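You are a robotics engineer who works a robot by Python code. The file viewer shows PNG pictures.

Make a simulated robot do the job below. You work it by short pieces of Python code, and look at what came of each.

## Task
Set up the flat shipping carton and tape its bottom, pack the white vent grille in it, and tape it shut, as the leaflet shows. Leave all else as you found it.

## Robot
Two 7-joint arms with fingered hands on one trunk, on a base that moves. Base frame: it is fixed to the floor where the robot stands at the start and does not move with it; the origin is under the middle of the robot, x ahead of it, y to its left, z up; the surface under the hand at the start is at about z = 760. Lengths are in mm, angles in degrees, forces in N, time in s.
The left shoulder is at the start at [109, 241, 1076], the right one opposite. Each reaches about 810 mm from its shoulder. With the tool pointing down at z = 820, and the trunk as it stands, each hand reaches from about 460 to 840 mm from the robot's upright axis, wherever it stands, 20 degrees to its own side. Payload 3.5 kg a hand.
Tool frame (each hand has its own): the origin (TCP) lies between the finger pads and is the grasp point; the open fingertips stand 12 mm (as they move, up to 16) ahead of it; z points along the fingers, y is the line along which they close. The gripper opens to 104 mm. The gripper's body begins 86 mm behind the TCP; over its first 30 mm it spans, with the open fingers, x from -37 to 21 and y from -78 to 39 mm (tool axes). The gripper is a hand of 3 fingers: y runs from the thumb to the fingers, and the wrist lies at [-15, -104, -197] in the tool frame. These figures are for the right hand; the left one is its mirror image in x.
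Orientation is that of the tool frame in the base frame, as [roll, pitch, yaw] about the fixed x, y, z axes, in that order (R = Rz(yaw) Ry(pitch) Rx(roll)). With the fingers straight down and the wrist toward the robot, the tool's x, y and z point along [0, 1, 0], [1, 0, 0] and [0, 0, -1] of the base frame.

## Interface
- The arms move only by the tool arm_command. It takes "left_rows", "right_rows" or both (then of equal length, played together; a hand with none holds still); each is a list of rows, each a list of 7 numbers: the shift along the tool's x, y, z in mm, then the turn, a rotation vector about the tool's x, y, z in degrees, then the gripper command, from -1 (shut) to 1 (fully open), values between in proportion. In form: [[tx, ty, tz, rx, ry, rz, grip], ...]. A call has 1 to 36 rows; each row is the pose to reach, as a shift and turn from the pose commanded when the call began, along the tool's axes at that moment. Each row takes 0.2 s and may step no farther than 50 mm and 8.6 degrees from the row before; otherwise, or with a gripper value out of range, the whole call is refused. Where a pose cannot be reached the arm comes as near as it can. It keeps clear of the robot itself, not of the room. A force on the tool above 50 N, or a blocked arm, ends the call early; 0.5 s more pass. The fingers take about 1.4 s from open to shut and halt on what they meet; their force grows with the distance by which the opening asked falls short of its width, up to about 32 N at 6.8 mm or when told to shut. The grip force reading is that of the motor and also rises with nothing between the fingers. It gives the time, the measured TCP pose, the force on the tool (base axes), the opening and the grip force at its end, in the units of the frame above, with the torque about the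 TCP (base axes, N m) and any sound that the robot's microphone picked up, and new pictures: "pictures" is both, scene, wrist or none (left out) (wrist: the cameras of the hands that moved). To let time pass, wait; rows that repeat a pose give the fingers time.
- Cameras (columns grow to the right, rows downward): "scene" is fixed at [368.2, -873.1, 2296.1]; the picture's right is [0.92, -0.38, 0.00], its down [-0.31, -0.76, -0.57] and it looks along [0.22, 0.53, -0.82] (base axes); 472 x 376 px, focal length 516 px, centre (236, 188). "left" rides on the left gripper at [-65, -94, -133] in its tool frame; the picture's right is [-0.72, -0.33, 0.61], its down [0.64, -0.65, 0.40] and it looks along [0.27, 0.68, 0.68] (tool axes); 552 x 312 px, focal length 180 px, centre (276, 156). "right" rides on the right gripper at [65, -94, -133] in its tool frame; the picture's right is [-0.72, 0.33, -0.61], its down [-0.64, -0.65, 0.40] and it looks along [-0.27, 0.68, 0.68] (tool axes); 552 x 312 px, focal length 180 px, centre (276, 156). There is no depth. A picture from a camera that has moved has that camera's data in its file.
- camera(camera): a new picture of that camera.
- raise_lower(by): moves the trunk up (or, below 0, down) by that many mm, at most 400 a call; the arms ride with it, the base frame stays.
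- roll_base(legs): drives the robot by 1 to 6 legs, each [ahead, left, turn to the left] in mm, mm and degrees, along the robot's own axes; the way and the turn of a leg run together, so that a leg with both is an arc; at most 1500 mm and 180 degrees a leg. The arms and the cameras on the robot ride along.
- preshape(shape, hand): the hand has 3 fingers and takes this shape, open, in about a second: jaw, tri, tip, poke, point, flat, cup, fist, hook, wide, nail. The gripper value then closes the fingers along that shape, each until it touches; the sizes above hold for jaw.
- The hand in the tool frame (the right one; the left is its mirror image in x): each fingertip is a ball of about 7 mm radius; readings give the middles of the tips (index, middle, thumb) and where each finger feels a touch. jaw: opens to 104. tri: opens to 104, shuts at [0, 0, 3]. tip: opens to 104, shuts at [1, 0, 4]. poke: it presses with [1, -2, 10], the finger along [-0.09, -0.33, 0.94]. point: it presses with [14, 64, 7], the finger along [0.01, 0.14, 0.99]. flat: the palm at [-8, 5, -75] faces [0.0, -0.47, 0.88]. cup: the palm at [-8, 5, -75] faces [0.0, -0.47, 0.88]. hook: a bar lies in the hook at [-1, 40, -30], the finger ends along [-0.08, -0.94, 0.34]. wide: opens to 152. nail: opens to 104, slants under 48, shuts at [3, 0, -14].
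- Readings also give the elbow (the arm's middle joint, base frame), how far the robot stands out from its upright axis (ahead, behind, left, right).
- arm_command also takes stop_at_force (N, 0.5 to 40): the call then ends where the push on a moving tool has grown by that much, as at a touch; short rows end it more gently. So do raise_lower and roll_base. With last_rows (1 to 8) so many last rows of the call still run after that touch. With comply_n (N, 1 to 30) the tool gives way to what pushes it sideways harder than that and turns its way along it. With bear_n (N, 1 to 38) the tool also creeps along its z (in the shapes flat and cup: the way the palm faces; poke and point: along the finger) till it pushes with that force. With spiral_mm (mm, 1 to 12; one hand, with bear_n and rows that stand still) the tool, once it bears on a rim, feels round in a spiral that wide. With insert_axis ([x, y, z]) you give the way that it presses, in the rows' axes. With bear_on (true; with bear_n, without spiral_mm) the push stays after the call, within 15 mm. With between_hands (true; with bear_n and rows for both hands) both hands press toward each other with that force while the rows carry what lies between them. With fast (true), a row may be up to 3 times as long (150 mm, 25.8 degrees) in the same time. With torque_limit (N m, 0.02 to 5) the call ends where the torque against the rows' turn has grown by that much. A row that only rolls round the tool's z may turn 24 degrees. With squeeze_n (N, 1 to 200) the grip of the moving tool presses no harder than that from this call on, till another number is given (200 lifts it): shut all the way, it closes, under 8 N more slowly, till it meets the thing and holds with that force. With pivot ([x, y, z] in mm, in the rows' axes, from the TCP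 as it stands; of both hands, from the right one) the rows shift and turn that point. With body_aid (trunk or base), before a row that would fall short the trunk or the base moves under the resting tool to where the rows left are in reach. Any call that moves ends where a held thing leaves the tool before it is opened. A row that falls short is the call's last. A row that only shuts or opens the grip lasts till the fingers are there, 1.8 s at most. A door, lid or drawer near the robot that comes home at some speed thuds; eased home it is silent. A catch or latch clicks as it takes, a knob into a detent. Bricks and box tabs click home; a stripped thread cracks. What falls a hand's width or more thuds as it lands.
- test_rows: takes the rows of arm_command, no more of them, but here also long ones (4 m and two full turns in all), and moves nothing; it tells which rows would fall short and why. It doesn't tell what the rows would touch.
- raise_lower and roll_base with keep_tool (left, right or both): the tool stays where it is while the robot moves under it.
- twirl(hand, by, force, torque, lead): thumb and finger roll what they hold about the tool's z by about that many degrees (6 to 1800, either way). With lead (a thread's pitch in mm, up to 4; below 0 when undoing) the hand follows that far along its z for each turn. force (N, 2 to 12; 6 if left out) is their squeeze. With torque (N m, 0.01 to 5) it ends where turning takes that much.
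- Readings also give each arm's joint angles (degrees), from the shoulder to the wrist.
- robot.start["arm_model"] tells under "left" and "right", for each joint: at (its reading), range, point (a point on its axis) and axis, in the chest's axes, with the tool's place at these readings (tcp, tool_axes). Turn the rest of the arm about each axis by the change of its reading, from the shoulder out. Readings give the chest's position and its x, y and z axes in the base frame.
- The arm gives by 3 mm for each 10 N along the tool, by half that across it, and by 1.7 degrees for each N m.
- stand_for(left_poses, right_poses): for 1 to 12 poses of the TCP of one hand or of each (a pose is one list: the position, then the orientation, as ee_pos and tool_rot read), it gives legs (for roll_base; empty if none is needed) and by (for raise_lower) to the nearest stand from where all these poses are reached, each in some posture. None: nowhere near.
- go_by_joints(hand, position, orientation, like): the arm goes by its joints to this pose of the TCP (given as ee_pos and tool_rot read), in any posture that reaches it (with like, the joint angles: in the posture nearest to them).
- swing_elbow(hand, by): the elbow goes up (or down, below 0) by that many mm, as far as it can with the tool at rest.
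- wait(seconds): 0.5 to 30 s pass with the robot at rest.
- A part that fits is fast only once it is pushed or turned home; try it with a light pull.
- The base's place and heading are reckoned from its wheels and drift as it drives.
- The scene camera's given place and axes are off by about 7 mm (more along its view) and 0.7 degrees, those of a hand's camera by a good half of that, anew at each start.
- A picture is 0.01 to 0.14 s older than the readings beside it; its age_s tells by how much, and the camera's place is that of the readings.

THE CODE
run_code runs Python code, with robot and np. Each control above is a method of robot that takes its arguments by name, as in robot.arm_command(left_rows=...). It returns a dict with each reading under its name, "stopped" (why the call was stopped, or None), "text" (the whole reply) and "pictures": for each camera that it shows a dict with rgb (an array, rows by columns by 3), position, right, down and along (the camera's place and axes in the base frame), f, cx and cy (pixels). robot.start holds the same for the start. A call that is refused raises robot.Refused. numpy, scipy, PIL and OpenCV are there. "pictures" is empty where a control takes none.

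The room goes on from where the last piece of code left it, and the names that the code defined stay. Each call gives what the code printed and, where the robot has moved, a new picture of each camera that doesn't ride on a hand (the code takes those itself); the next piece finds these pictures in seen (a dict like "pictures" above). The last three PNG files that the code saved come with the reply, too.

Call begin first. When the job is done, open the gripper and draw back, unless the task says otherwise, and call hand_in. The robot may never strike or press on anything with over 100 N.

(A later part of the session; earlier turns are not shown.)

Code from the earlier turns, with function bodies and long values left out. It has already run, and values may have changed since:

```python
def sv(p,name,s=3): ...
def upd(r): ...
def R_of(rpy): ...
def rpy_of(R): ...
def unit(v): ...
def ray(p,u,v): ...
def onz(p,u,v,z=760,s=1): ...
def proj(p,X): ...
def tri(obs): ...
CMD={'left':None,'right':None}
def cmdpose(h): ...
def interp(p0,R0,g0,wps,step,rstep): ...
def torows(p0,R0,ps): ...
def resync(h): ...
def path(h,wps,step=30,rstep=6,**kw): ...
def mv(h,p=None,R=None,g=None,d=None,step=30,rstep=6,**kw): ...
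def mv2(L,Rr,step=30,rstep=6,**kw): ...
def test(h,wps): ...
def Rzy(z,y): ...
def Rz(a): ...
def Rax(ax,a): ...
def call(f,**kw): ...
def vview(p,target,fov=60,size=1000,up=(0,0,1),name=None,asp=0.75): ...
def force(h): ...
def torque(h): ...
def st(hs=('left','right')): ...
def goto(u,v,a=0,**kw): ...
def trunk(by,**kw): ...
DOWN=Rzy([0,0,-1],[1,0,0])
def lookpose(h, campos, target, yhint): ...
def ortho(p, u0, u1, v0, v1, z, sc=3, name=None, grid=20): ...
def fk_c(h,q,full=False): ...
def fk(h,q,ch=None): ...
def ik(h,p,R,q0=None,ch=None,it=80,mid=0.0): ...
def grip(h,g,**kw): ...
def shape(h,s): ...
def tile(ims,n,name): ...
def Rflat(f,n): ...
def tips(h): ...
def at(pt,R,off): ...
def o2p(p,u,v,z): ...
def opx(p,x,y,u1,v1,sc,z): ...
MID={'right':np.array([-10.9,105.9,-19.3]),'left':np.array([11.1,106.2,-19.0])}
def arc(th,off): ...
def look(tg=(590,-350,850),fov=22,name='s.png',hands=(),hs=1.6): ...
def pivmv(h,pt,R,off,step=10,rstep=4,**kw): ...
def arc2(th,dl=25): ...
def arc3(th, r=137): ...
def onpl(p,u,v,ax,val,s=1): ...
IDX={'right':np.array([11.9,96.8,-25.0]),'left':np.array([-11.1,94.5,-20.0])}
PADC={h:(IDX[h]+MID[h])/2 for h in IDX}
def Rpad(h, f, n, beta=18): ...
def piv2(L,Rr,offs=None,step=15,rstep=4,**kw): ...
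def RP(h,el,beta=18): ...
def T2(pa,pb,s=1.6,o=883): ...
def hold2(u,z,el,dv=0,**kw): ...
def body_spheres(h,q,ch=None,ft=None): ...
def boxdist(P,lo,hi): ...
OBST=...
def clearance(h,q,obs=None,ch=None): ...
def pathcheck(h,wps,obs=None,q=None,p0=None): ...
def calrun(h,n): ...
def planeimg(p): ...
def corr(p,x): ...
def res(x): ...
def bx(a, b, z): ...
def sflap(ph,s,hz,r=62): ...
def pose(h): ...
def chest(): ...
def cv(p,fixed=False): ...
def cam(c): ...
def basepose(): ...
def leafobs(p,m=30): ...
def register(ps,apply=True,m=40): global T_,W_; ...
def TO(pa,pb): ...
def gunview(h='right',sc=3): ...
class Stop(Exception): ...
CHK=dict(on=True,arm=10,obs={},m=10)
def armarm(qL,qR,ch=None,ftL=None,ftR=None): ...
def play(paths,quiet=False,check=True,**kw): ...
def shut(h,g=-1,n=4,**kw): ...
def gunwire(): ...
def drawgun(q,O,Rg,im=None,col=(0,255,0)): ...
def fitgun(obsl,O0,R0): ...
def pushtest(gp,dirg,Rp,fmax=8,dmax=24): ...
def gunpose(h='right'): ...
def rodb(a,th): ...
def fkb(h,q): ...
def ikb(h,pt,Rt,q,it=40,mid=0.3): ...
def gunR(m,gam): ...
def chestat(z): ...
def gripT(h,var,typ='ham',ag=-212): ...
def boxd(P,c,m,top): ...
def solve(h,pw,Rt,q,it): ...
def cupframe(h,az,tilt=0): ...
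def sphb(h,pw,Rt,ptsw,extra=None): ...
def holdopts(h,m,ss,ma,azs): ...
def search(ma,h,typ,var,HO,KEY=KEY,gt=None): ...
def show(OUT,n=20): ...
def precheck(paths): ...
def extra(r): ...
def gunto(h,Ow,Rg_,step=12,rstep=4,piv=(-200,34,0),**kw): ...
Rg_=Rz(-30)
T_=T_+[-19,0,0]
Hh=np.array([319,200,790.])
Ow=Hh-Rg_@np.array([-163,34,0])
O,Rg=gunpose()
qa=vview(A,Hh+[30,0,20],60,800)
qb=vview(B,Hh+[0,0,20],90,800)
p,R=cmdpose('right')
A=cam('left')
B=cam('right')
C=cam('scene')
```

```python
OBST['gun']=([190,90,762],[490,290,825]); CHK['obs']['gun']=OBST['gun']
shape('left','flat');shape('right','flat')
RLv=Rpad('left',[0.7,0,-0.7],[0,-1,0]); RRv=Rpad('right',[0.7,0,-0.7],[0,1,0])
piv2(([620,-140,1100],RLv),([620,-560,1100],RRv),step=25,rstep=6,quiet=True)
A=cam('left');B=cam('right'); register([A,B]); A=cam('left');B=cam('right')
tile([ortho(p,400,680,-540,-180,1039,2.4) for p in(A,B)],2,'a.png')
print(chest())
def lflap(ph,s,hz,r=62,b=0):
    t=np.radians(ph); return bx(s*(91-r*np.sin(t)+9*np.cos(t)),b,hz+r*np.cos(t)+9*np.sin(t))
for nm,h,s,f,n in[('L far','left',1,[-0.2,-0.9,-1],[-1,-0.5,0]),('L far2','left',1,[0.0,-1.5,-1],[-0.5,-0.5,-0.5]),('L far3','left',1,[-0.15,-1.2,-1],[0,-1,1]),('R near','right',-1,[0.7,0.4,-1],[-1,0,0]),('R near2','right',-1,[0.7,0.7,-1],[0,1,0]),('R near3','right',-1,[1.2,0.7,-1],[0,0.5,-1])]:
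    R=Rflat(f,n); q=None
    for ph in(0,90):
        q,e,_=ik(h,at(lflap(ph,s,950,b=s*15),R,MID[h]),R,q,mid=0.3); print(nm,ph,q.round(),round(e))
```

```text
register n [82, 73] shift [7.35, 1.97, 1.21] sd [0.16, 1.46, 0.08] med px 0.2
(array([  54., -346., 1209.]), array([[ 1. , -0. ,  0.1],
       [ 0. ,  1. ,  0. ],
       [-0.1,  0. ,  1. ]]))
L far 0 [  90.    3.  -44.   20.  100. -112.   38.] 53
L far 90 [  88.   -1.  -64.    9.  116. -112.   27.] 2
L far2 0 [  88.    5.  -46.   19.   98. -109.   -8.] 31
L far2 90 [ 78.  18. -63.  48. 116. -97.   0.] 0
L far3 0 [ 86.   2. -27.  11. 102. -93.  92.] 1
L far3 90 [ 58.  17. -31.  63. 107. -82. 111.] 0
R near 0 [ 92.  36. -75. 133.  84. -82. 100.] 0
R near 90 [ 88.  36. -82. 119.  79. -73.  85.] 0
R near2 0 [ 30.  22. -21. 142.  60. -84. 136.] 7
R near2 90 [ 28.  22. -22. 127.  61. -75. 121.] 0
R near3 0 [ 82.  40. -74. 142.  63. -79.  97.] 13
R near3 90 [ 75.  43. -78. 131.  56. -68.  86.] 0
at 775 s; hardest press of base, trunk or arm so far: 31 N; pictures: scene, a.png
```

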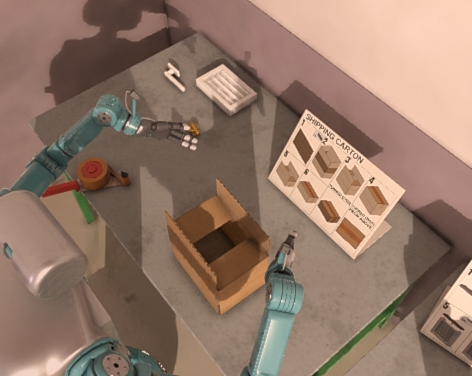

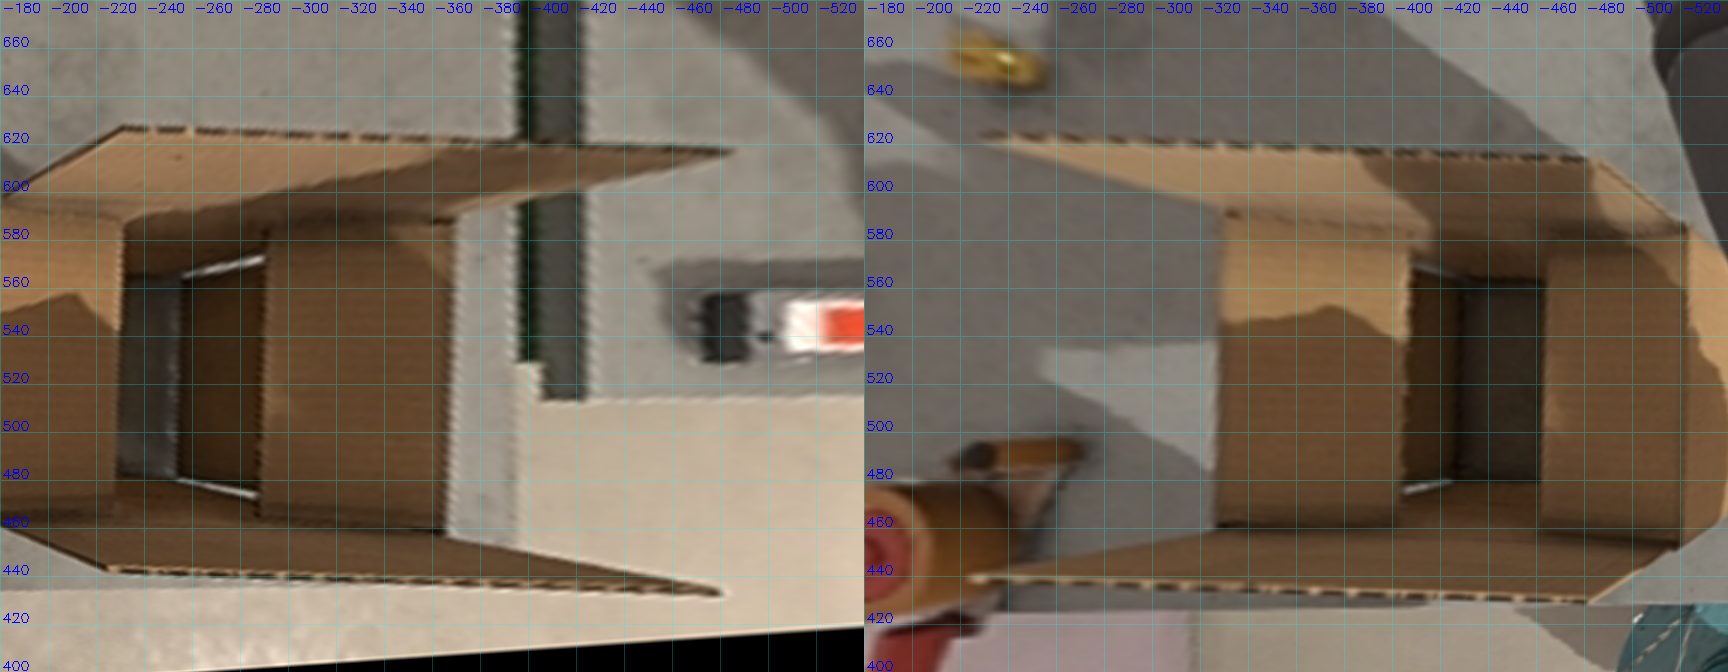

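```python
BX=dict(c=np.array([528.,-353.]),yaw=-2.1)
del CHK['obs']['box']
def sidepose(h,half,z,el,c=None,yaw=None,beta=18,da=0):
    c=BX['c'] if c is None else c; yaw=BX['yaw'] if yaw is None else yaw; s=1 if h=='left' else -1
    return (np.r_[c,z]+Rz(yaw)@np.array([da,s*half,0]),Rz(yaw)@RP(h,el,beta))
def side2(half,z,el,c=None,yaw=None,da=0,**kw):
    return piv2(sidepose('left',half,z,el,c,yaw,da=da),sidepose('right',half,z,el,c,yaw,da=da),**kw)
for h in('left','right'):
    for c,yaw in(((528,-353),-2),((485,-350),20)):
        p,R=sidepose(h,135,905,55,c,yaw); print(h,ik(h,at(p,R,PADC[h]),R,mid=0.3))
side2(185,1040,55,step=25,quiet=True); side2(160,905,55,step=20,quiet=True); side2(143,905,55,step=4,quiet=True)
for half in(140,138,136,134,132):
    side2(half,905,55,quiet=True); fl,fr=force('left'),force('right'); print(half,fl,fr)
    if fl[1]-fr[1]>10: break
```

```text
left (array([ 26.6,  37.1, -23.4, 119.3,  65.1, -64.9, 115.5]), 0.01180256358372718, 0.0024243265365715655)
left (array([ -0.6,   5.9, -13.6, 142. ,  23.2, -81. , 120.8]), 19.31720374214543, 1.3036739672860773)
right (array([ 23.7,  42. , -21.3, 123.8,  65. , -67.4, 109.7]), 0.014580039375245745, 0.0024880580018222377)
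right (array([ 36. ,  44.5, -27.8, 106.7,  89.8, -73.4,  80. ]), 0.003392870520710001, 0.0010047196244249545)
140 [1.1 1.  0.4] [-0.2 -1.2  0.6]
138 [-0.2  2.   0.2] [-0.6 -1.3  0. ]
136 [-0.   3.   0.2] [-0.3 -2.7 -0.4]
134 [-0.1  4.3  1.7] [ 0.7 -4.1  0.6]
132 [ 1.5  6.1 -0.3] [-0.4 -5.4  0.5]
at 784 s; hardest press of base, trunk or arm so far: 31 N; pictures: scene
```

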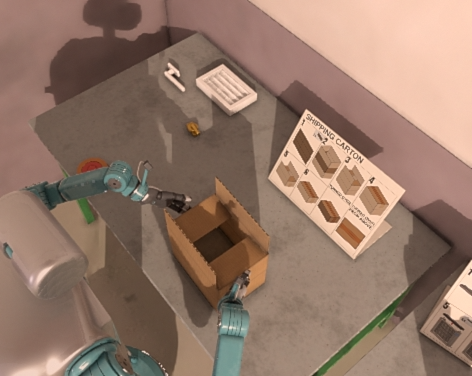

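```python
side2(131,920,55,step=3)
b=basepose(); rel=Rz(-b[2])@np.r_[b[:2]-BX['c'],0]
nb=np.array([487,-350,0])+Rz(b[2]+22)@rel; print(b,nb)
goto(nb[0],nb[1],b[2]+22); st()
_=look((490,-350,930),26,hands=('left','right'))
```

```text
left p [ 481.3 -252.2  997.3] z [0.12, -0.98, -0.14] y [0.54, 0.18, -0.82] F [-1.5  8.  -0.4] T [0.65, 0.03, 0.37] w 96.0 gf 0.0 j [ 30  39 -25 121  64 -67 120]
  right p [ 460. -447.  989.] z [0.02, 0.97, -0.26] y [0.62, -0.22, -0.75] F [-0.6 -7.8 -1.1] T [-0.52, 0.06, -0.47] w 0.0 gf 0.0 j [ 26  42 -21 126  64 -70 113]
[   7.5 -346.2    1.3] [   1.9 -538.6    0. ]
base [   3.5 -544.1   24.1]
  left p [ 401.5 -277.1  997.8] z [0.49, -0.86, -0.15] y [0.42, 0.38, -0.82] F [-4.1  8.   0.1] T [0.7, 0.35, 0.42] w 0.0 gf 0.1 j [ 30  39 -25 121  64 -67 120]
  right p [ 458.7 -463.2  988.7] z [-0.35, 0.9, -0.26] y [0.66, 0.04, -0.75] F [ 3.8 -8.8 -0.7] T [-0.56, -0.21, -0.56] w 95.8 gf 0.1 j [ 26  42 -21 126  64 -70 113]
at 797 s; hardest press of base, trunk or arm so far: 31 N; pictures: scene, s.png, h.png
```

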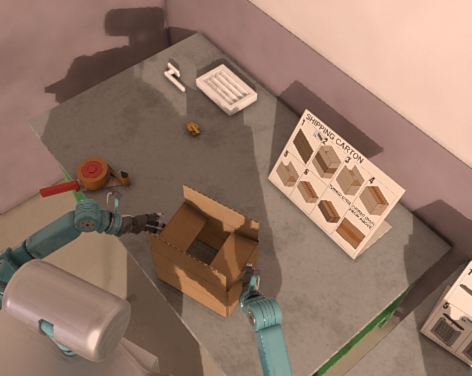

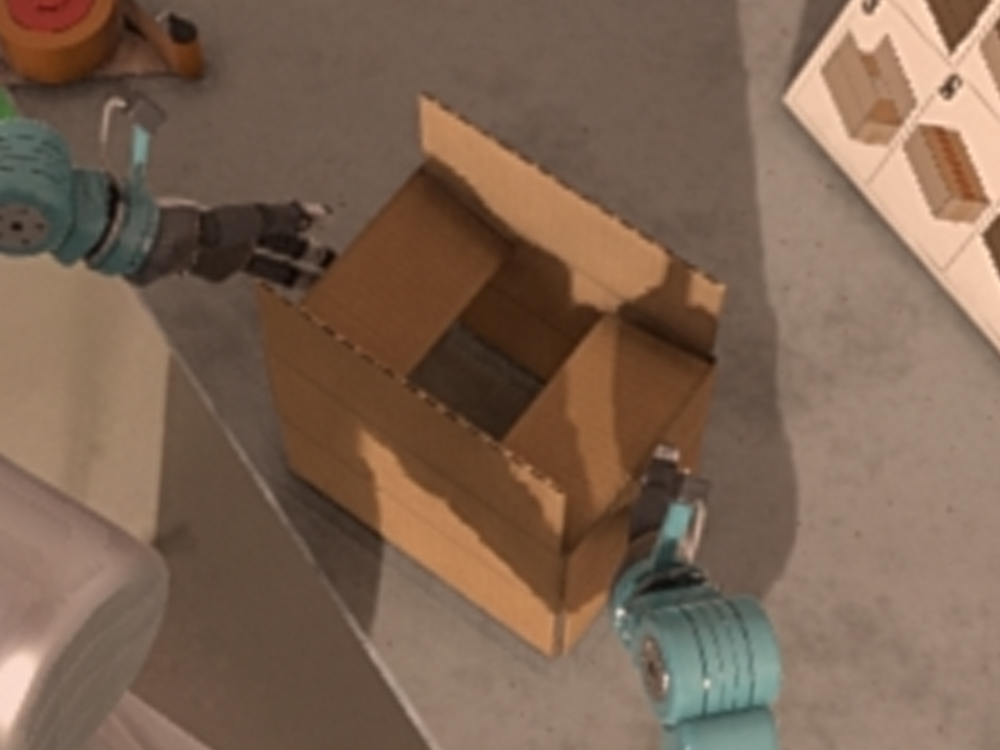

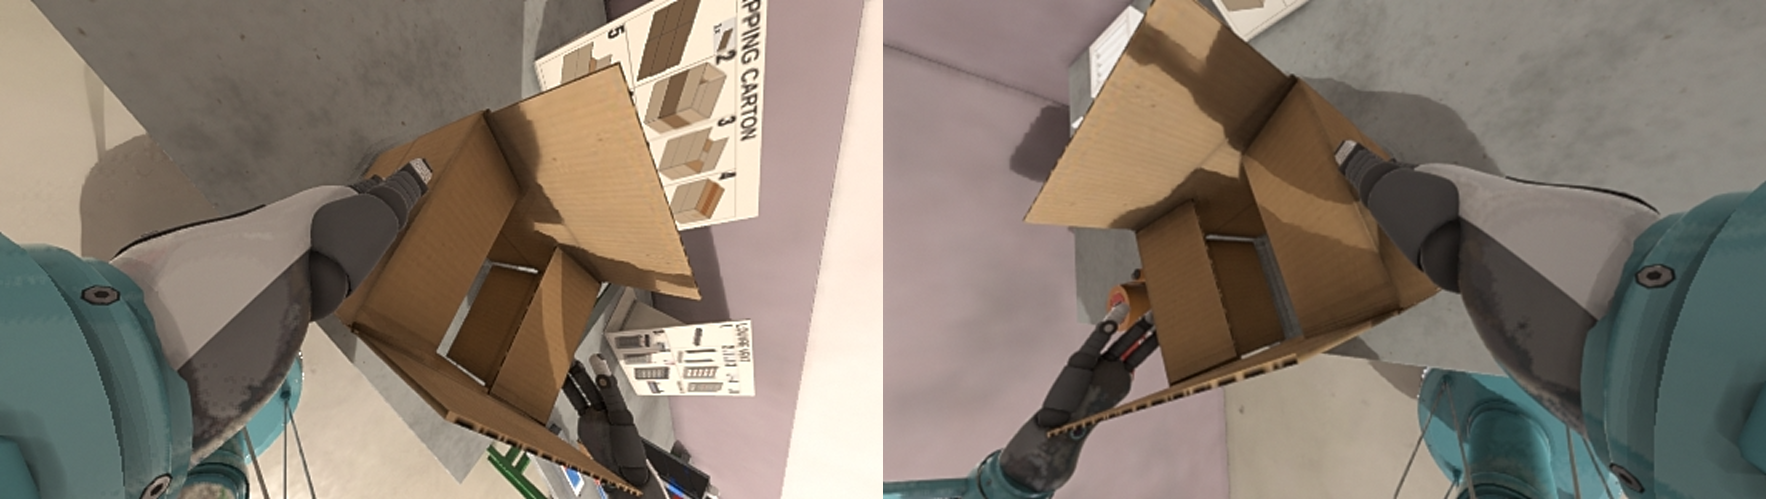

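```python
def both(dz=0,dout=0,**kw):
    pl,Rl=cmdpose('left');pr,Rr=cmdpose('right'); d=pl+Rl@PADC['left']-pr-Rr@PADC['right']; d[2]=0; d=unit(d)
    return mv2((pl+[0,0,dz]+d*dout,Rl),(pr+[0,0,dz]-d*dout,Rr),**kw)
both(-8,step=3,quiet=True)
for i in range(8):
    both(-2,step=3,quiet=True); fl,fr=force('left'),force('right'); print(fl,fr)
    if fl[2]+fr[2]>3: break
both(1,quiet=True); both(0,15,step=3,quiet=True); both(0,35,step=10,quiet=True); both(200,0,step=25,quiet=True)
ortho(cam('scene'),330,650,-540,-160,1039,2.4,'a.png')
goto(-20,-230,-15); st()
A=cam('left');B=cam('right'); register([A,B])
```

```text
[-3.5  7.6 -1.3] [ 3.1 -8.4  0. ]
[-2.8  7.2 -0.5] [ 4.1 -7.  -0.6]
[-2.7  8.5 -0.3] [ 3.2 -7.5 -1.5]
[-4.2  7.9  1.1] [ 3.5 -8.6  0. ]
[-3.3  8.9  1. ] [ 2.5 -6.9  3.1]
base [ -18.4 -227.4  -17.1]
  left p [ 475.2 -241.7 1180.4] z [-0.22, -0.97, -0.12] y [0.57, -0.02, -0.82] F [ 0.5  0.1 -0.6] T [0.01, 0.03, 0.0] w 0.0 gf 0.2 j [ 56  45 -18 120  87 -84 130]
  right p [ 362.8 -512.6 1171.5] z [0.31, 0.92, -0.24] y [0.53, -0.38, -0.76] F [-0.4 -0.5  0.7] T [0.01, -0.02, -0.03] w 95.6 gf 0.0 j [ 53  50 -14 124  90 -87 123]
register n [53, 78] shift [5.27, -6.29, 1.45] sd [0.41, 1.76, 0.1] med px 0.32
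at 812 s; hardest press of base, trunk or arm so far: 31 N; pictures: scene, a.png
```

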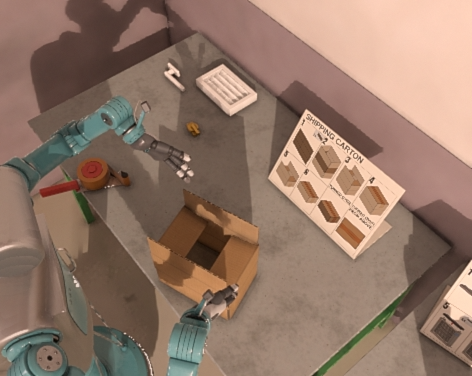

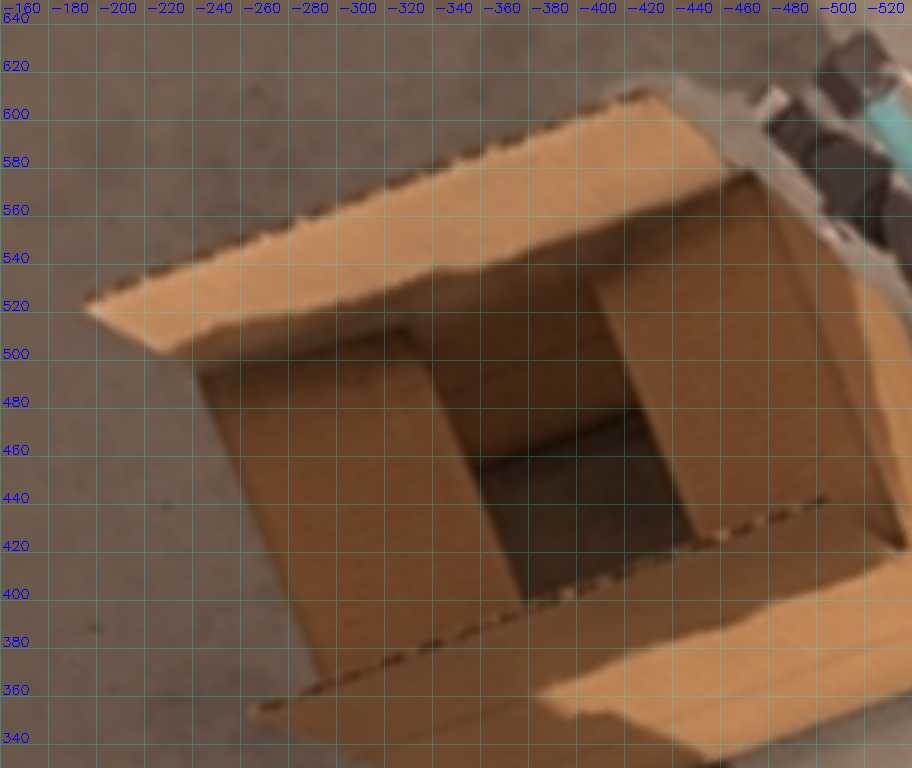

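```python
BX=dict(c=np.array([483.,-349.]),yaw=20.8); RB=Rz(BX['yaw'])
A=cam('left');B=cam('right')
tile([ortho(p,330,650,-540,-160,1039,2.2) for p in(A,B)],2,'a.png')
cands={}
for nm,h,s,f,n in[('L1','left',1,[-0.3,-0.9,-1],[-1,-0.5,0]),('L2','left',1,[-0.3,-0.7,-1],[-0.7,-0.7,0]),('L3','left',1,[-0.3,-1.0,-1],[0,-1,1]),('R1','right',-1,[0.7,0.4,-1],[-1,0,0]),('R2','right',-1,[0.7,0.3,-1],[0,1,0]),('R3','right',-1,[0.7,0.2,-1],[1,1,0])]:
    R=RB@Rflat(f,n); q=None; cands[nm]=R
    for ph in(0,90):
        q,e,_=ik(h,at(lflap(ph,s,950,b=s*12),R,MID[h]),R,q,mid=0.3); print(nm,ph,q.round(),round(e))
    print('   idx',RB.T@R@(IDX[h]-MID[h]),'thumb',RB.T@R@(np.array([-40 if h=='left' else 40,57,-47])-MID[h]))
```

```text
L1 0 [ 67.  33. -38.  74. 111. -87.  78.] 0
L1 90 [ 55.  36. -40.  93. 107. -75.  83.] 0
   idx [  6.4 -10.1  22.1] thumb [32.7 -0.8 68.9]
L2 0 [ 68.  32. -37.  76. 106. -83. 105.] 0
L2 90 [ 56.  36. -40.  94. 103. -71. 111.] 0
   idx [ 14.5 -11.3  17.1] thumb [49.3 -2.5 58.1]
L3 0 [ 47.  29. -16.  96.  85. -68. 152.] 0
L3 90 [ 30.  14.  -6. 110.  69. -77. 151.] 0
   idx [24.   0.9  7.5] thumb [61.7 32.7 30.6]
R1 0 [ 87.  43. -69. 116. 102. -86.  38.] 0
R1 90 [ 88.  33. -80.  99.  99. -79.  30.] 0
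   idx [-5.2 17.7 17.2] thumb [-29.4  29.5  63.3]
R2 0 [ 58.  43. -40. 124.  96. -76. 108.] 0
R2 90 [ 60.  34. -50. 108.  91. -70.  99.] 0
   idx [12.8 -3.3 21.5] thumb [ 10.6 -14.8  73.6]
R3 0 [ 38.  25. -19. 136.  68. -87. 152.] 0
R3 90 [ 36.  13. -23. 120.  57. -84. 138.] 0
   idx [  8.8 -17.5  15.9] thumb [  1.5 -44.   61.7]
at 812 s; hardest press of base, trunk or arm so far: 31 N; pictures: a.png
```

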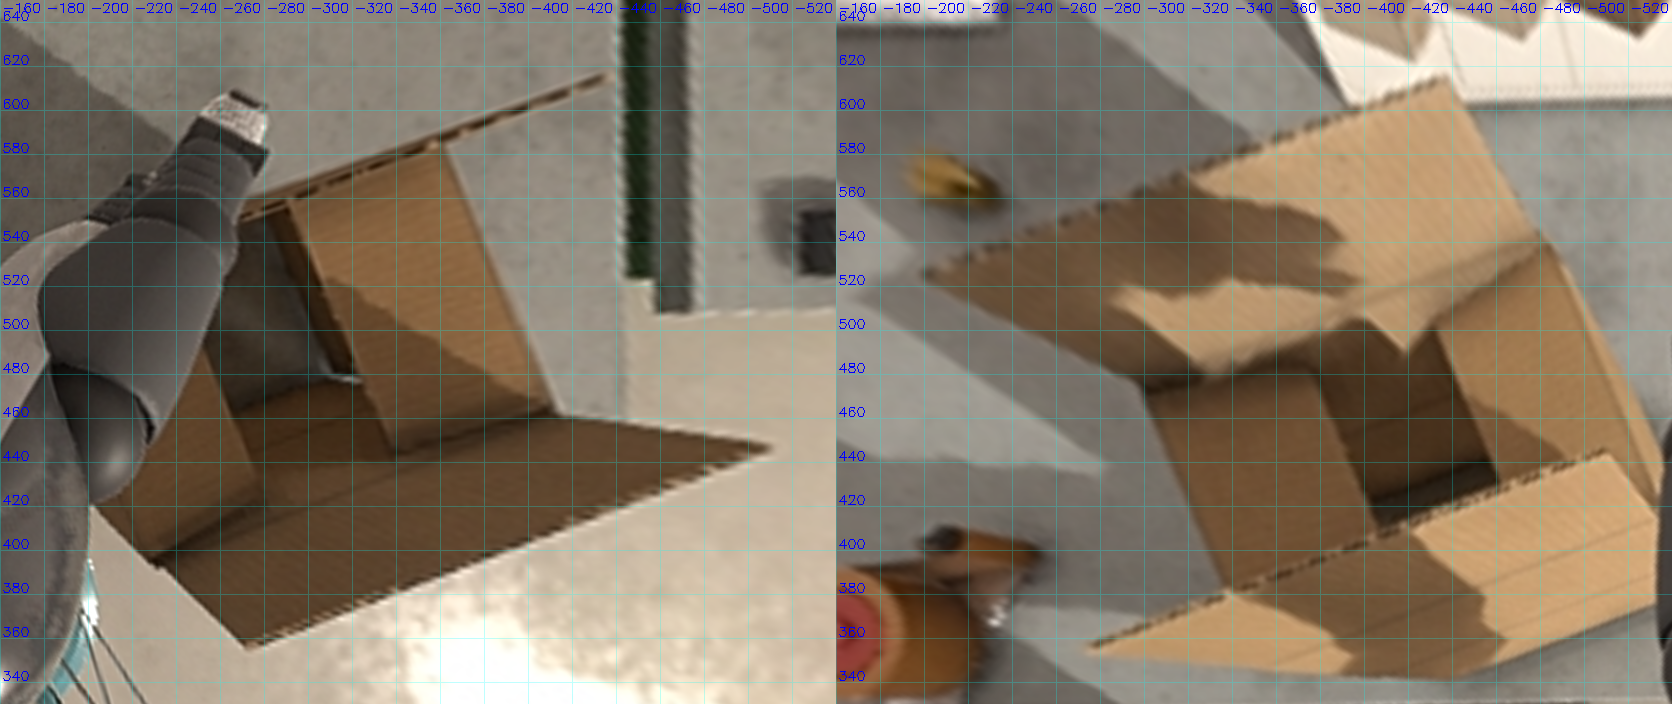

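```python
BX=dict(c=np.array([486.,-354.5]),yaw=20.8); RB=Rz(BX['yaw'])
RLf=cands['L1'];RRf=cands['R1']
def lf(ph,r=62): return (lflap(ph,1,950,r,b=8),RLf),(lflap(ph,-1,950,r,b=-12),RRf)
piv2((bx(125,20,1100),RLf),(bx(-125,-30,1100),RRf),MID,step=20,rstep=6,quiet=True)
piv2((bx(118,8,1012),RLf),(bx(-118,-12,1012),RRf),MID,step=15,quiet=True)
for ph in range(0,81,8):
    piv2(*lf(ph),MID,step=5,quiet=True)
    fl,fr=RB.T@force('left'),RB.T@force('right'); print(ph,fl,fr,RB.T@(tips('left')[1]-lf(ph)[0][0]),RB.T@(tips('right')[1]-lf(ph)[1][0]))
    if max(np.linalg.norm(fl),np.linalg.norm(fr))>13: break
_=look((490,-350,930),24,hands=('left','right'))
```

```text
0 [-0.6  0.  -0.8] [-0.4  0.8  0.7] [ 1.2 -0.   2.4] [ 0.1  0.3 -1. ]
8 [1.7 0.4 0.2] [-2.4 -0.3  0. ] [4.5 0.4 1.5] [-4.8 -0.1 -0.3]
16 [4.4 0.6 0.5] [-4.2 -0.4  2. ] [8.8 0.5 1.2] [-4.5 -0.3 -0.2]
24 [7.7 0.  0.8] [-6.3 -1.4  0.6] [ 8.5 -0.6  3.4] [-4.1 -1.  -1.5]
32 [8.1 0.8 1.2] [-8.5 -0.8 -0.2] [8.6 0.  1.3] [-2.9  0.3  2.9]
40 [8.6 0.8 1.6] [-8.3 -0.2  2.4] [10.3  1.2  3. ] [-1.6  0.6  1.6]
48 [6.8 0.4 3. ] [-7.3 -0.3  1.9] [6.2 0.2 6.4] [2.5 0.8 3.7]
56 [ 4.7 -1.5  3.7] [-4.5 -0.   4.3] [6.6 0.5 6.7] [4.1 0.6 3.7]
64 [ 4.5 -0.3  3.3] [-2.7 -0.4  5.2] [3.8 0.2 4.9] [1.  2.1 5.5]
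72 [ 3.3 -0.6  5.5] [-2.2  0.8  5.3] [ 4.  -2.4  6.2] [1.  2.2 4.6]
80 [2.9 0.5 4.1] [-2.7 -0.4  5.2] [ 4.5 -0.2  6.9] [-2.7  0.6  3.1]
at 829 s; hardest press of base, trunk or arm so far: 31 N; pictures: scene, s.png, h.png
```

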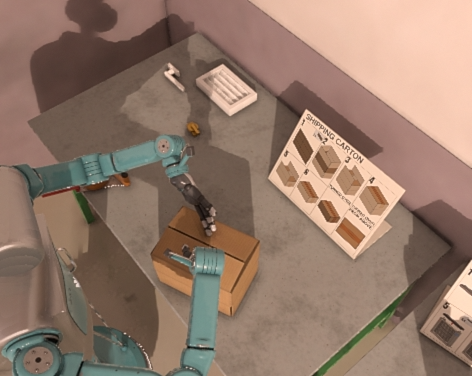

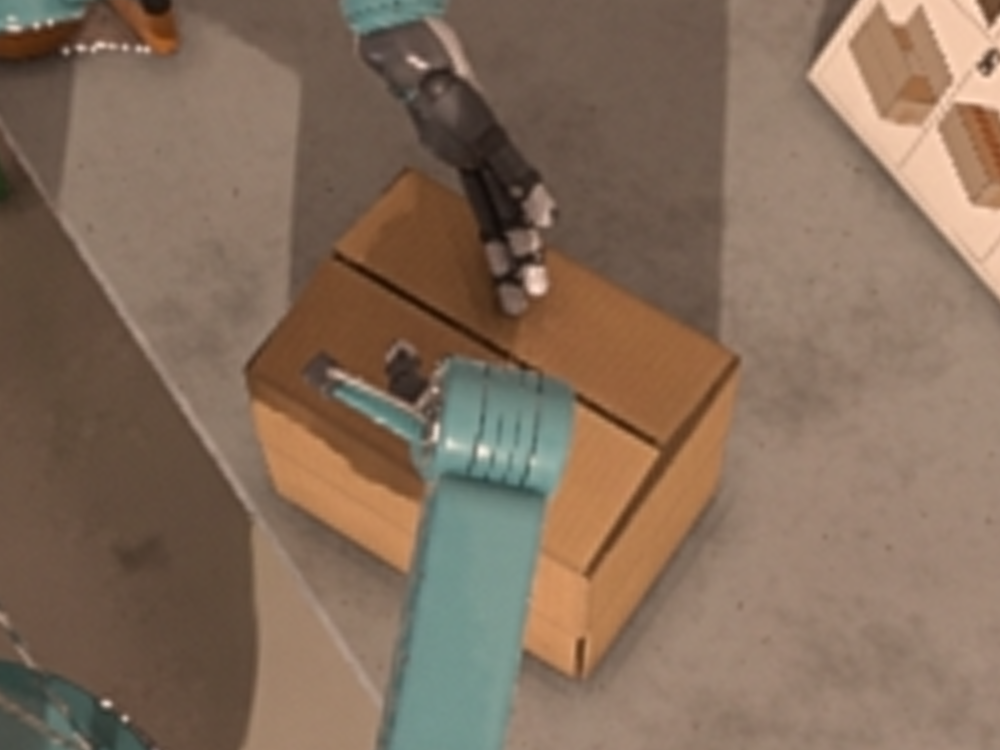

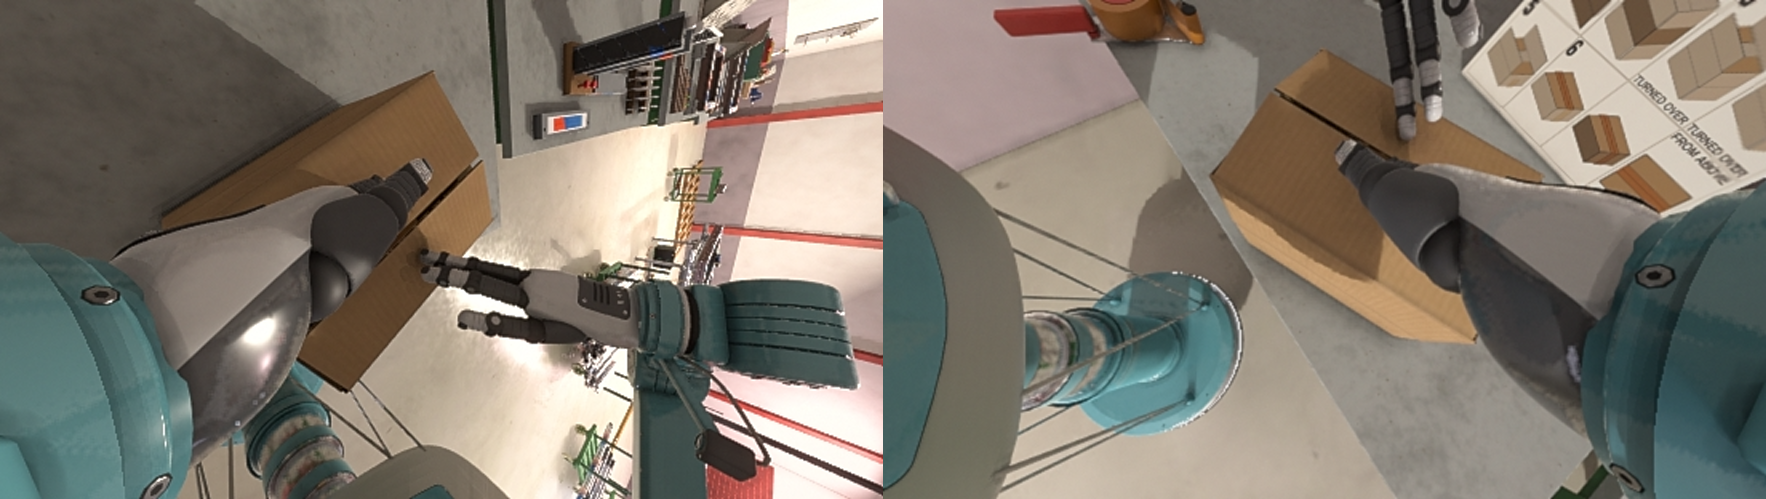

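```python
for ph in range(84,109,3):
    piv2(*lf(ph),MID,step=5,quiet=True)
    fl,fr=RB.T@force('left'),RB.T@force('right'); print(ph,fl,fr,tips('left')[1],tips('right')[1])
    if max(fl[2],fr[2])>9: break
C=look((490,-350,930),24,hands=('left','right'))
ortho(C,330,650,-540,-160,952,2.4,'a.png')
```

```text
84 [2.6 0.5 4.5] [-2.   1.9  4.2] [ 515.2 -336.4  970.4] [ 463.5 -375.2  970.9]
87 [ 2.  -0.4  4.7] [-2.5  1.1  4.4] [ 514.9 -336.   966.8] [ 465.4 -376.4  969.4]
90 [ 1.5 -1.2  4.5] [-2.6  0.5  4.9] [ 512.2 -337.8  963.7] [ 465.4 -374.9  962.7]
93 [2.  0.1 3.7] [-1.   0.9  4.5] [ 510.  -338.5  961.3] [ 465.9 -374.6  959.4]
96 [0.9 1.8 8. ] [ 0.1 -0.2  5.6] [ 509.6 -337.7  960.2] [ 466.9 -373.5  957.9]
99 [ 0.8  1.8 10.8] [-1.3 -1.   8.9] [ 512.5 -335.7  961.4] [ 466.5 -373.8  957.6]
at 834 s; hardest press of base, trunk or arm so far: 31 N; pictures: scene, s.png, h.png, a.png
```

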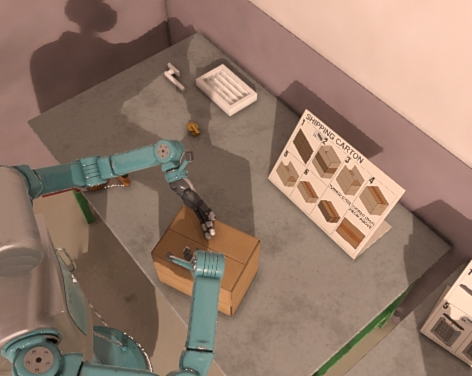

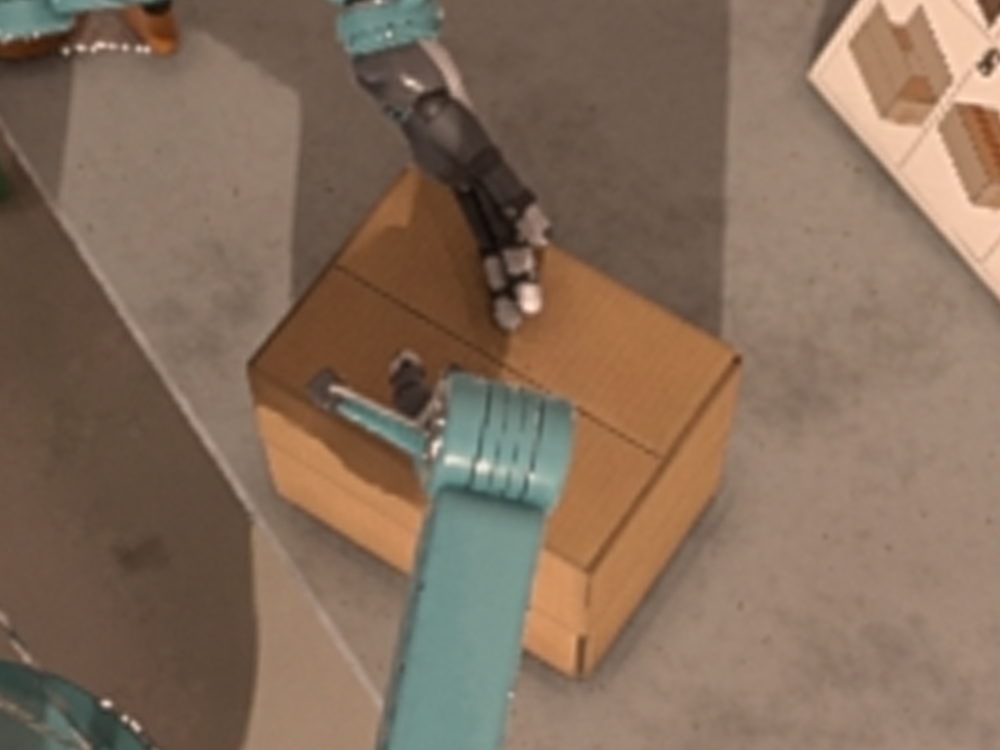

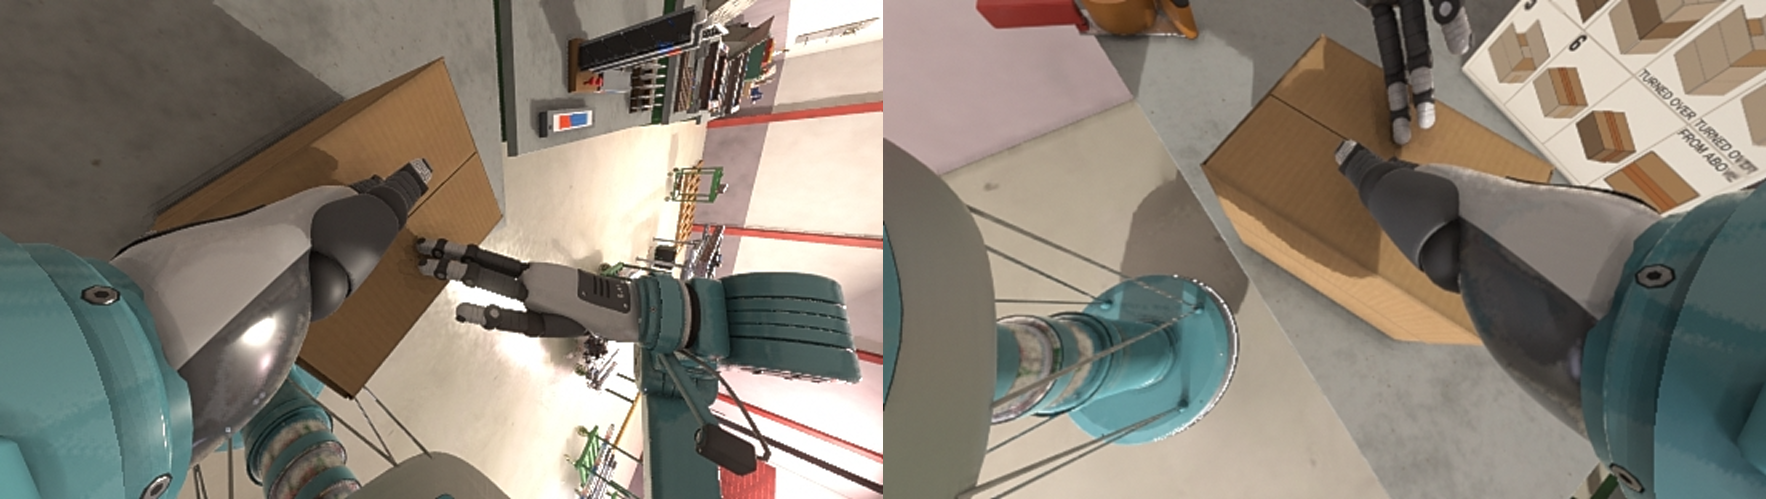

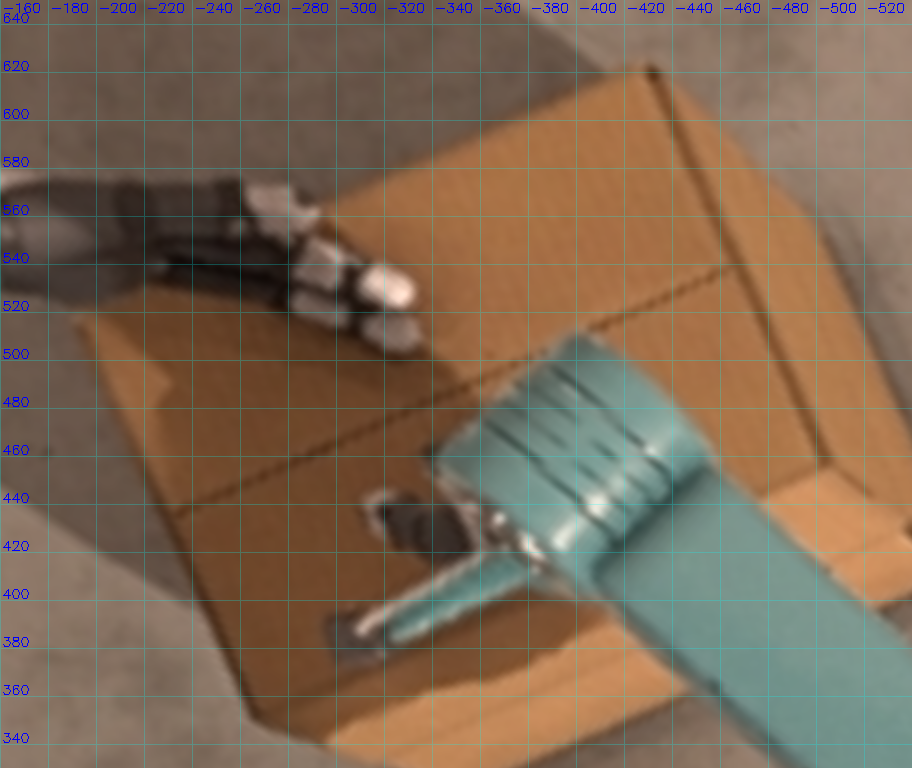

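```python
piv2(*lf(96),MID,step=5,quiet=True)
call('wait',seconds=10); print(force('left'),force('right'))
for ph in range(88,39,-8):
    piv2(*lf(ph),MID,step=5,quiet=True)
    print(ph,RB.T@force('left'),RB.T@force('right'))
piv2((bx(90,60,1080),RLf),(bx(-70,-60,1080),RRf),MID,step=15,quiet=True)
C=look((490,-350,930),24,hands=('left','right'))
```

```text
[-1.7  0.  10.3] [ 0.6 -0.   5. ]
88 [-0.9 -0.7  4.9] [ 0.3 -0.3  2.4]
80 [ 0.2 -0.1  0.8] [-0.2 -1.3  2. ]
72 [-0.1  0.3  0.2] [ 0.4 -0.5  0.8]
64 [ 0.2 -0.3  0.5] [ 0.  -0.5 -0.9]
56 [0.3 0.3 0.5] [-0.5 -0.2  0. ]
48 [-0.4 -0.4  0.1] [-0.2  0.2 -0.1]
40 [-0.6 -0.7  0. ] [-1.2  0.4  0. ]
at 853 s; hardest press of base, trunk or arm so far: 31 N; pictures: scene, s.png, h.png
```

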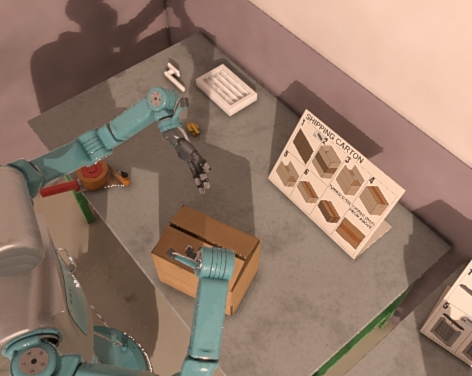

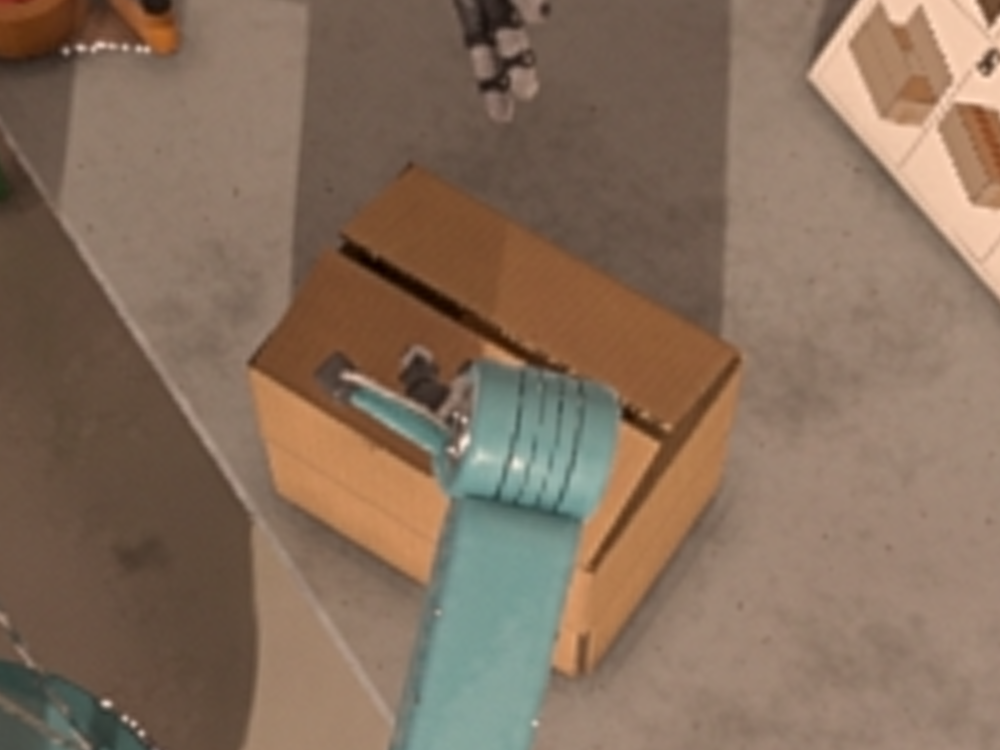

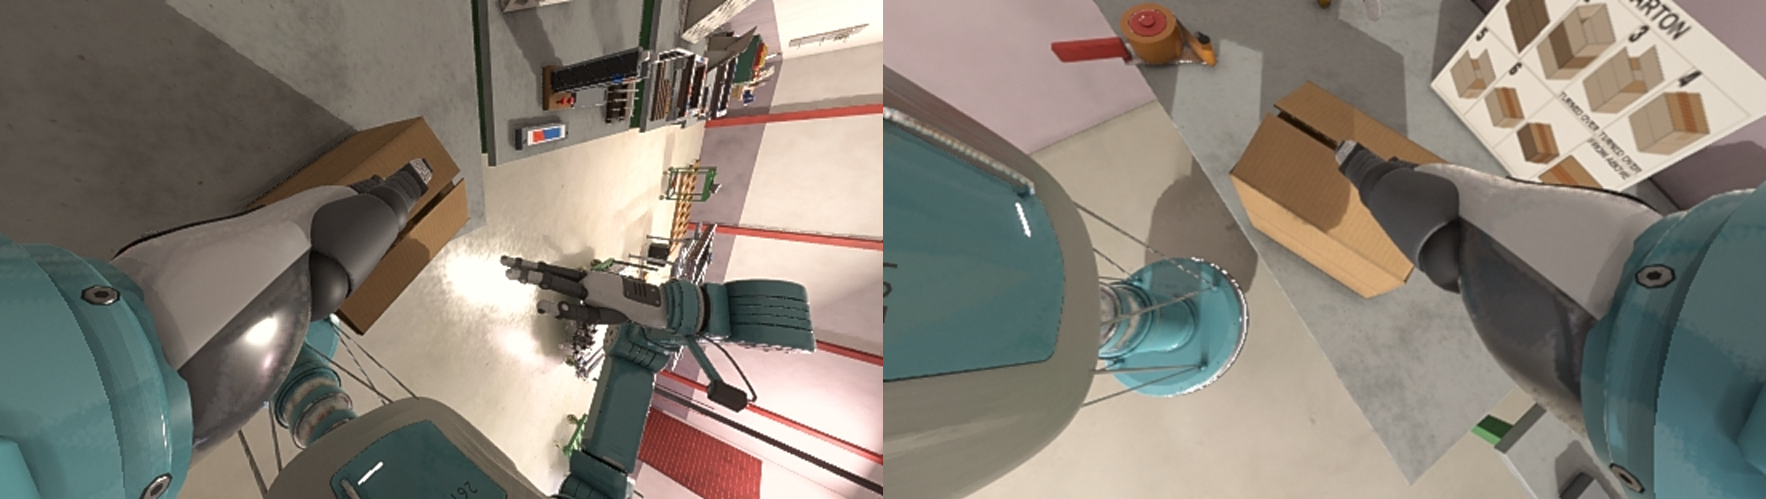

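```python
OBST['box']=([345,-515,762],[625,-185,990]); CHK['obs']['box']=OBST['box']
Rb=Rz(basepose()[2]); b0=np.r_[basepose()[:2],0]
mv2((b0+Rb@[520,250,1130],Rb@DOWN),(b0+Rb@[500,-260,1130],Rb@DOWN),quiet=True)
shape('left','jaw');shape('right','jaw')
goto(-260,-200,-15); goto(-270,150,-10)
trunk(-170); st()
A=cam('left');B=cam('right'); register([A,B],apply=False)
tile([ortho(p,180,520,40,320,810,2) for p in(A,B)],2,'a.png')
```

```text
base [-261.2 -196.3  -15.1]
base [-266.7  153.   -10.2]
chest [-164.8  147.2 1040.3] [-133.0, 621.0]
  left p [285.9 313.7 960.5] z [-0.0, -0.0, -1.0] y [0.99, -0.17, -0.0] F [ 0.3 -0.7 -1.1] T [0.01, -0.0, 0.01] w 101.7 gf 0.1 j [  84   49  -32  126   63 -113   52]
  right p [ 177.4 -185.8  960.8] z [0.0, 0.0, -1.0] y [0.99, -0.17, 0.0] F [-0.4 -0.   0.7] T [0.0, 0.02, 0.02] w 102.8 gf 0.1 j [  85   54  -34  130   68 -110   55]
register n [50] shift [6.53, 6.04, -0.45] sd [2.52, 4.75, 0.22] med px 0.12
at 866 s; hardest press of base, trunk or arm so far: 31 N; pictures: scene, a.png
```

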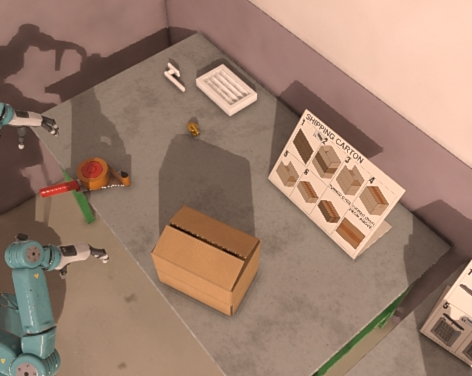

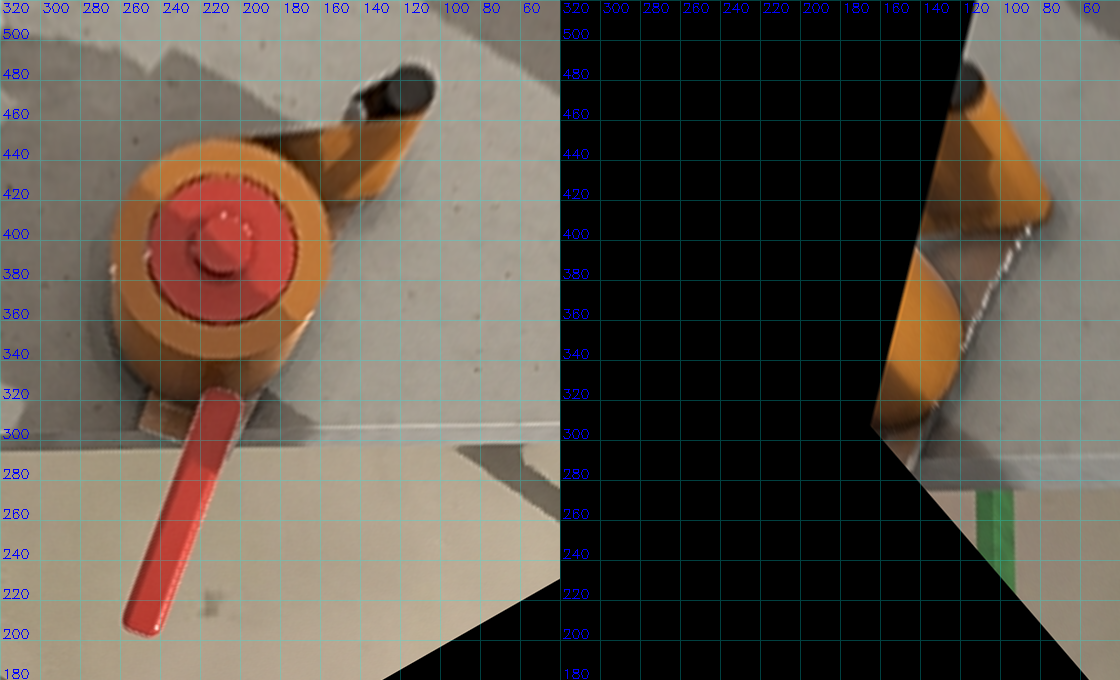

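```python
Ow=np.array([472.5,116,790.]); Rg_=Rz(-20.2)
def pickpose(ag,fr=0.7):
    a=unit(np.array([-1,0,0.])*(1-fr)+fr*np.array([-0.75,0.62,0.21])); c=np.array([0,0,-1.])*(1-fr)+fr*np.array([0.12,0.45,-0.89]); c=unit(c-a*(a@c))
    gr=np.stack([a,np.cross(c,a),c],1); go=np.array([-3,3,-62.])-gr@np.array([ag,34,0]); Rt=Rg_@gr.T
    return Ow-Rt@go,Rt
FP=np.array([[-10,25,-78],[-10,42,-32],[-8,38,-10],[-6,25,4],[11,25,-78],[11,42,-32],[11,38,-10],[11,25,4],[0,-38,-50],[0,-38,-20],[0,-26,3],[-25,12,-17],[-10,25,-28],[-5,-10,-48]],float)
for ag in(-220,-230):
    p,R=pickpose(ag); print(ag,p,ik('left',p,R,mid=0.3))
    print(np.c_[p+FP@R.T,(p+FP@R.T-Ow)@Rg_])
```

```text
-220 [289.6 239.7 731.1] (array([ 109.8,   14.4, -124.3,  110.3,   52.7, -109.6,  151.7]), 0.07701114600253378, 0.017095741335197624)
[[ 293.9  227.9  812.6 -206.3   43.3   22.6]
 [ 317.8  249.6  775.7 -191.3   72.   -14.3]
 [ 319.3  254.1  753.8 -191.4   76.8  -36.2]
 [ 312.4  251.3  736.1 -197.    71.7  -53.9]
 [ 280.2  243.8  813.1 -224.6   53.5   23.1]
 [ 304.1  265.5  776.2 -209.6   82.2  -13.8]
 [ 306.9  268.5  754.2 -208.    86.   -35.8]
 [ 301.3  264.1  736.5 -211.8   79.9  -53.5]
 [ 249.7  204.3  764.2 -239.6    6.   -25.8]
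 [ 257.4  211.8  736.2 -234.9   15.6  -53.8]
 [ 271.9  224.7  719.  -225.8   32.8  -71. ]
 [ 310.1  223.8  750.7 -189.6   45.1  -39.3]
 [ 306.8  240.3  765.9 -198.5   59.4  -24.1]
 [ 273.4  218.   772.2 -222.    27.   -17.8]]
-230 [280.2 243.2 731.1] (array([ 110.3,   14.4, -125.1,  112.5,   53.6, -110.1,  153.8]), 0.08259553594503151, 0.01835588819513263)
[[ 284.5  231.4  812.6 -216.3   43.3   22.6]
 [ 308.5  253.   775.7 -201.3   72.   -14.3]
 [ 310.   257.6  753.8 -201.4   76.8  -36.2]
 [ 303.   254.7  736.1 -207.    71.7  -53.9]
 [ 270.8  247.3  813.1 -234.6   53.5   23.1]
 [ 294.7  268.9  776.2 -219.6   82.2  -13.8]
 [ 297.6  272.   754.2 -218.    86.   -35.8]
 [ 291.9  267.6  736.5 -221.8   79.9  -53.5]
 [ 240.3  207.8  764.2 -249.6    6.   -25.8]
 [ 248.   215.2  736.2 -244.9   15.6  -53.8]
 [ 262.5  228.2  719.  -235.8   32.8  -71. ]
 [ 300.7  227.3  750.7 -199.6   45.1  -39.3]
 [ 297.4  243.8  765.9 -208.5   59.4  -24.1]
 [ 264.   221.4  772.2 -232.    27.   -17.8]]
at 866 s; hardest press of base, trunk or arm so far: 31 N; pictures: none, as the robot has not moved
```

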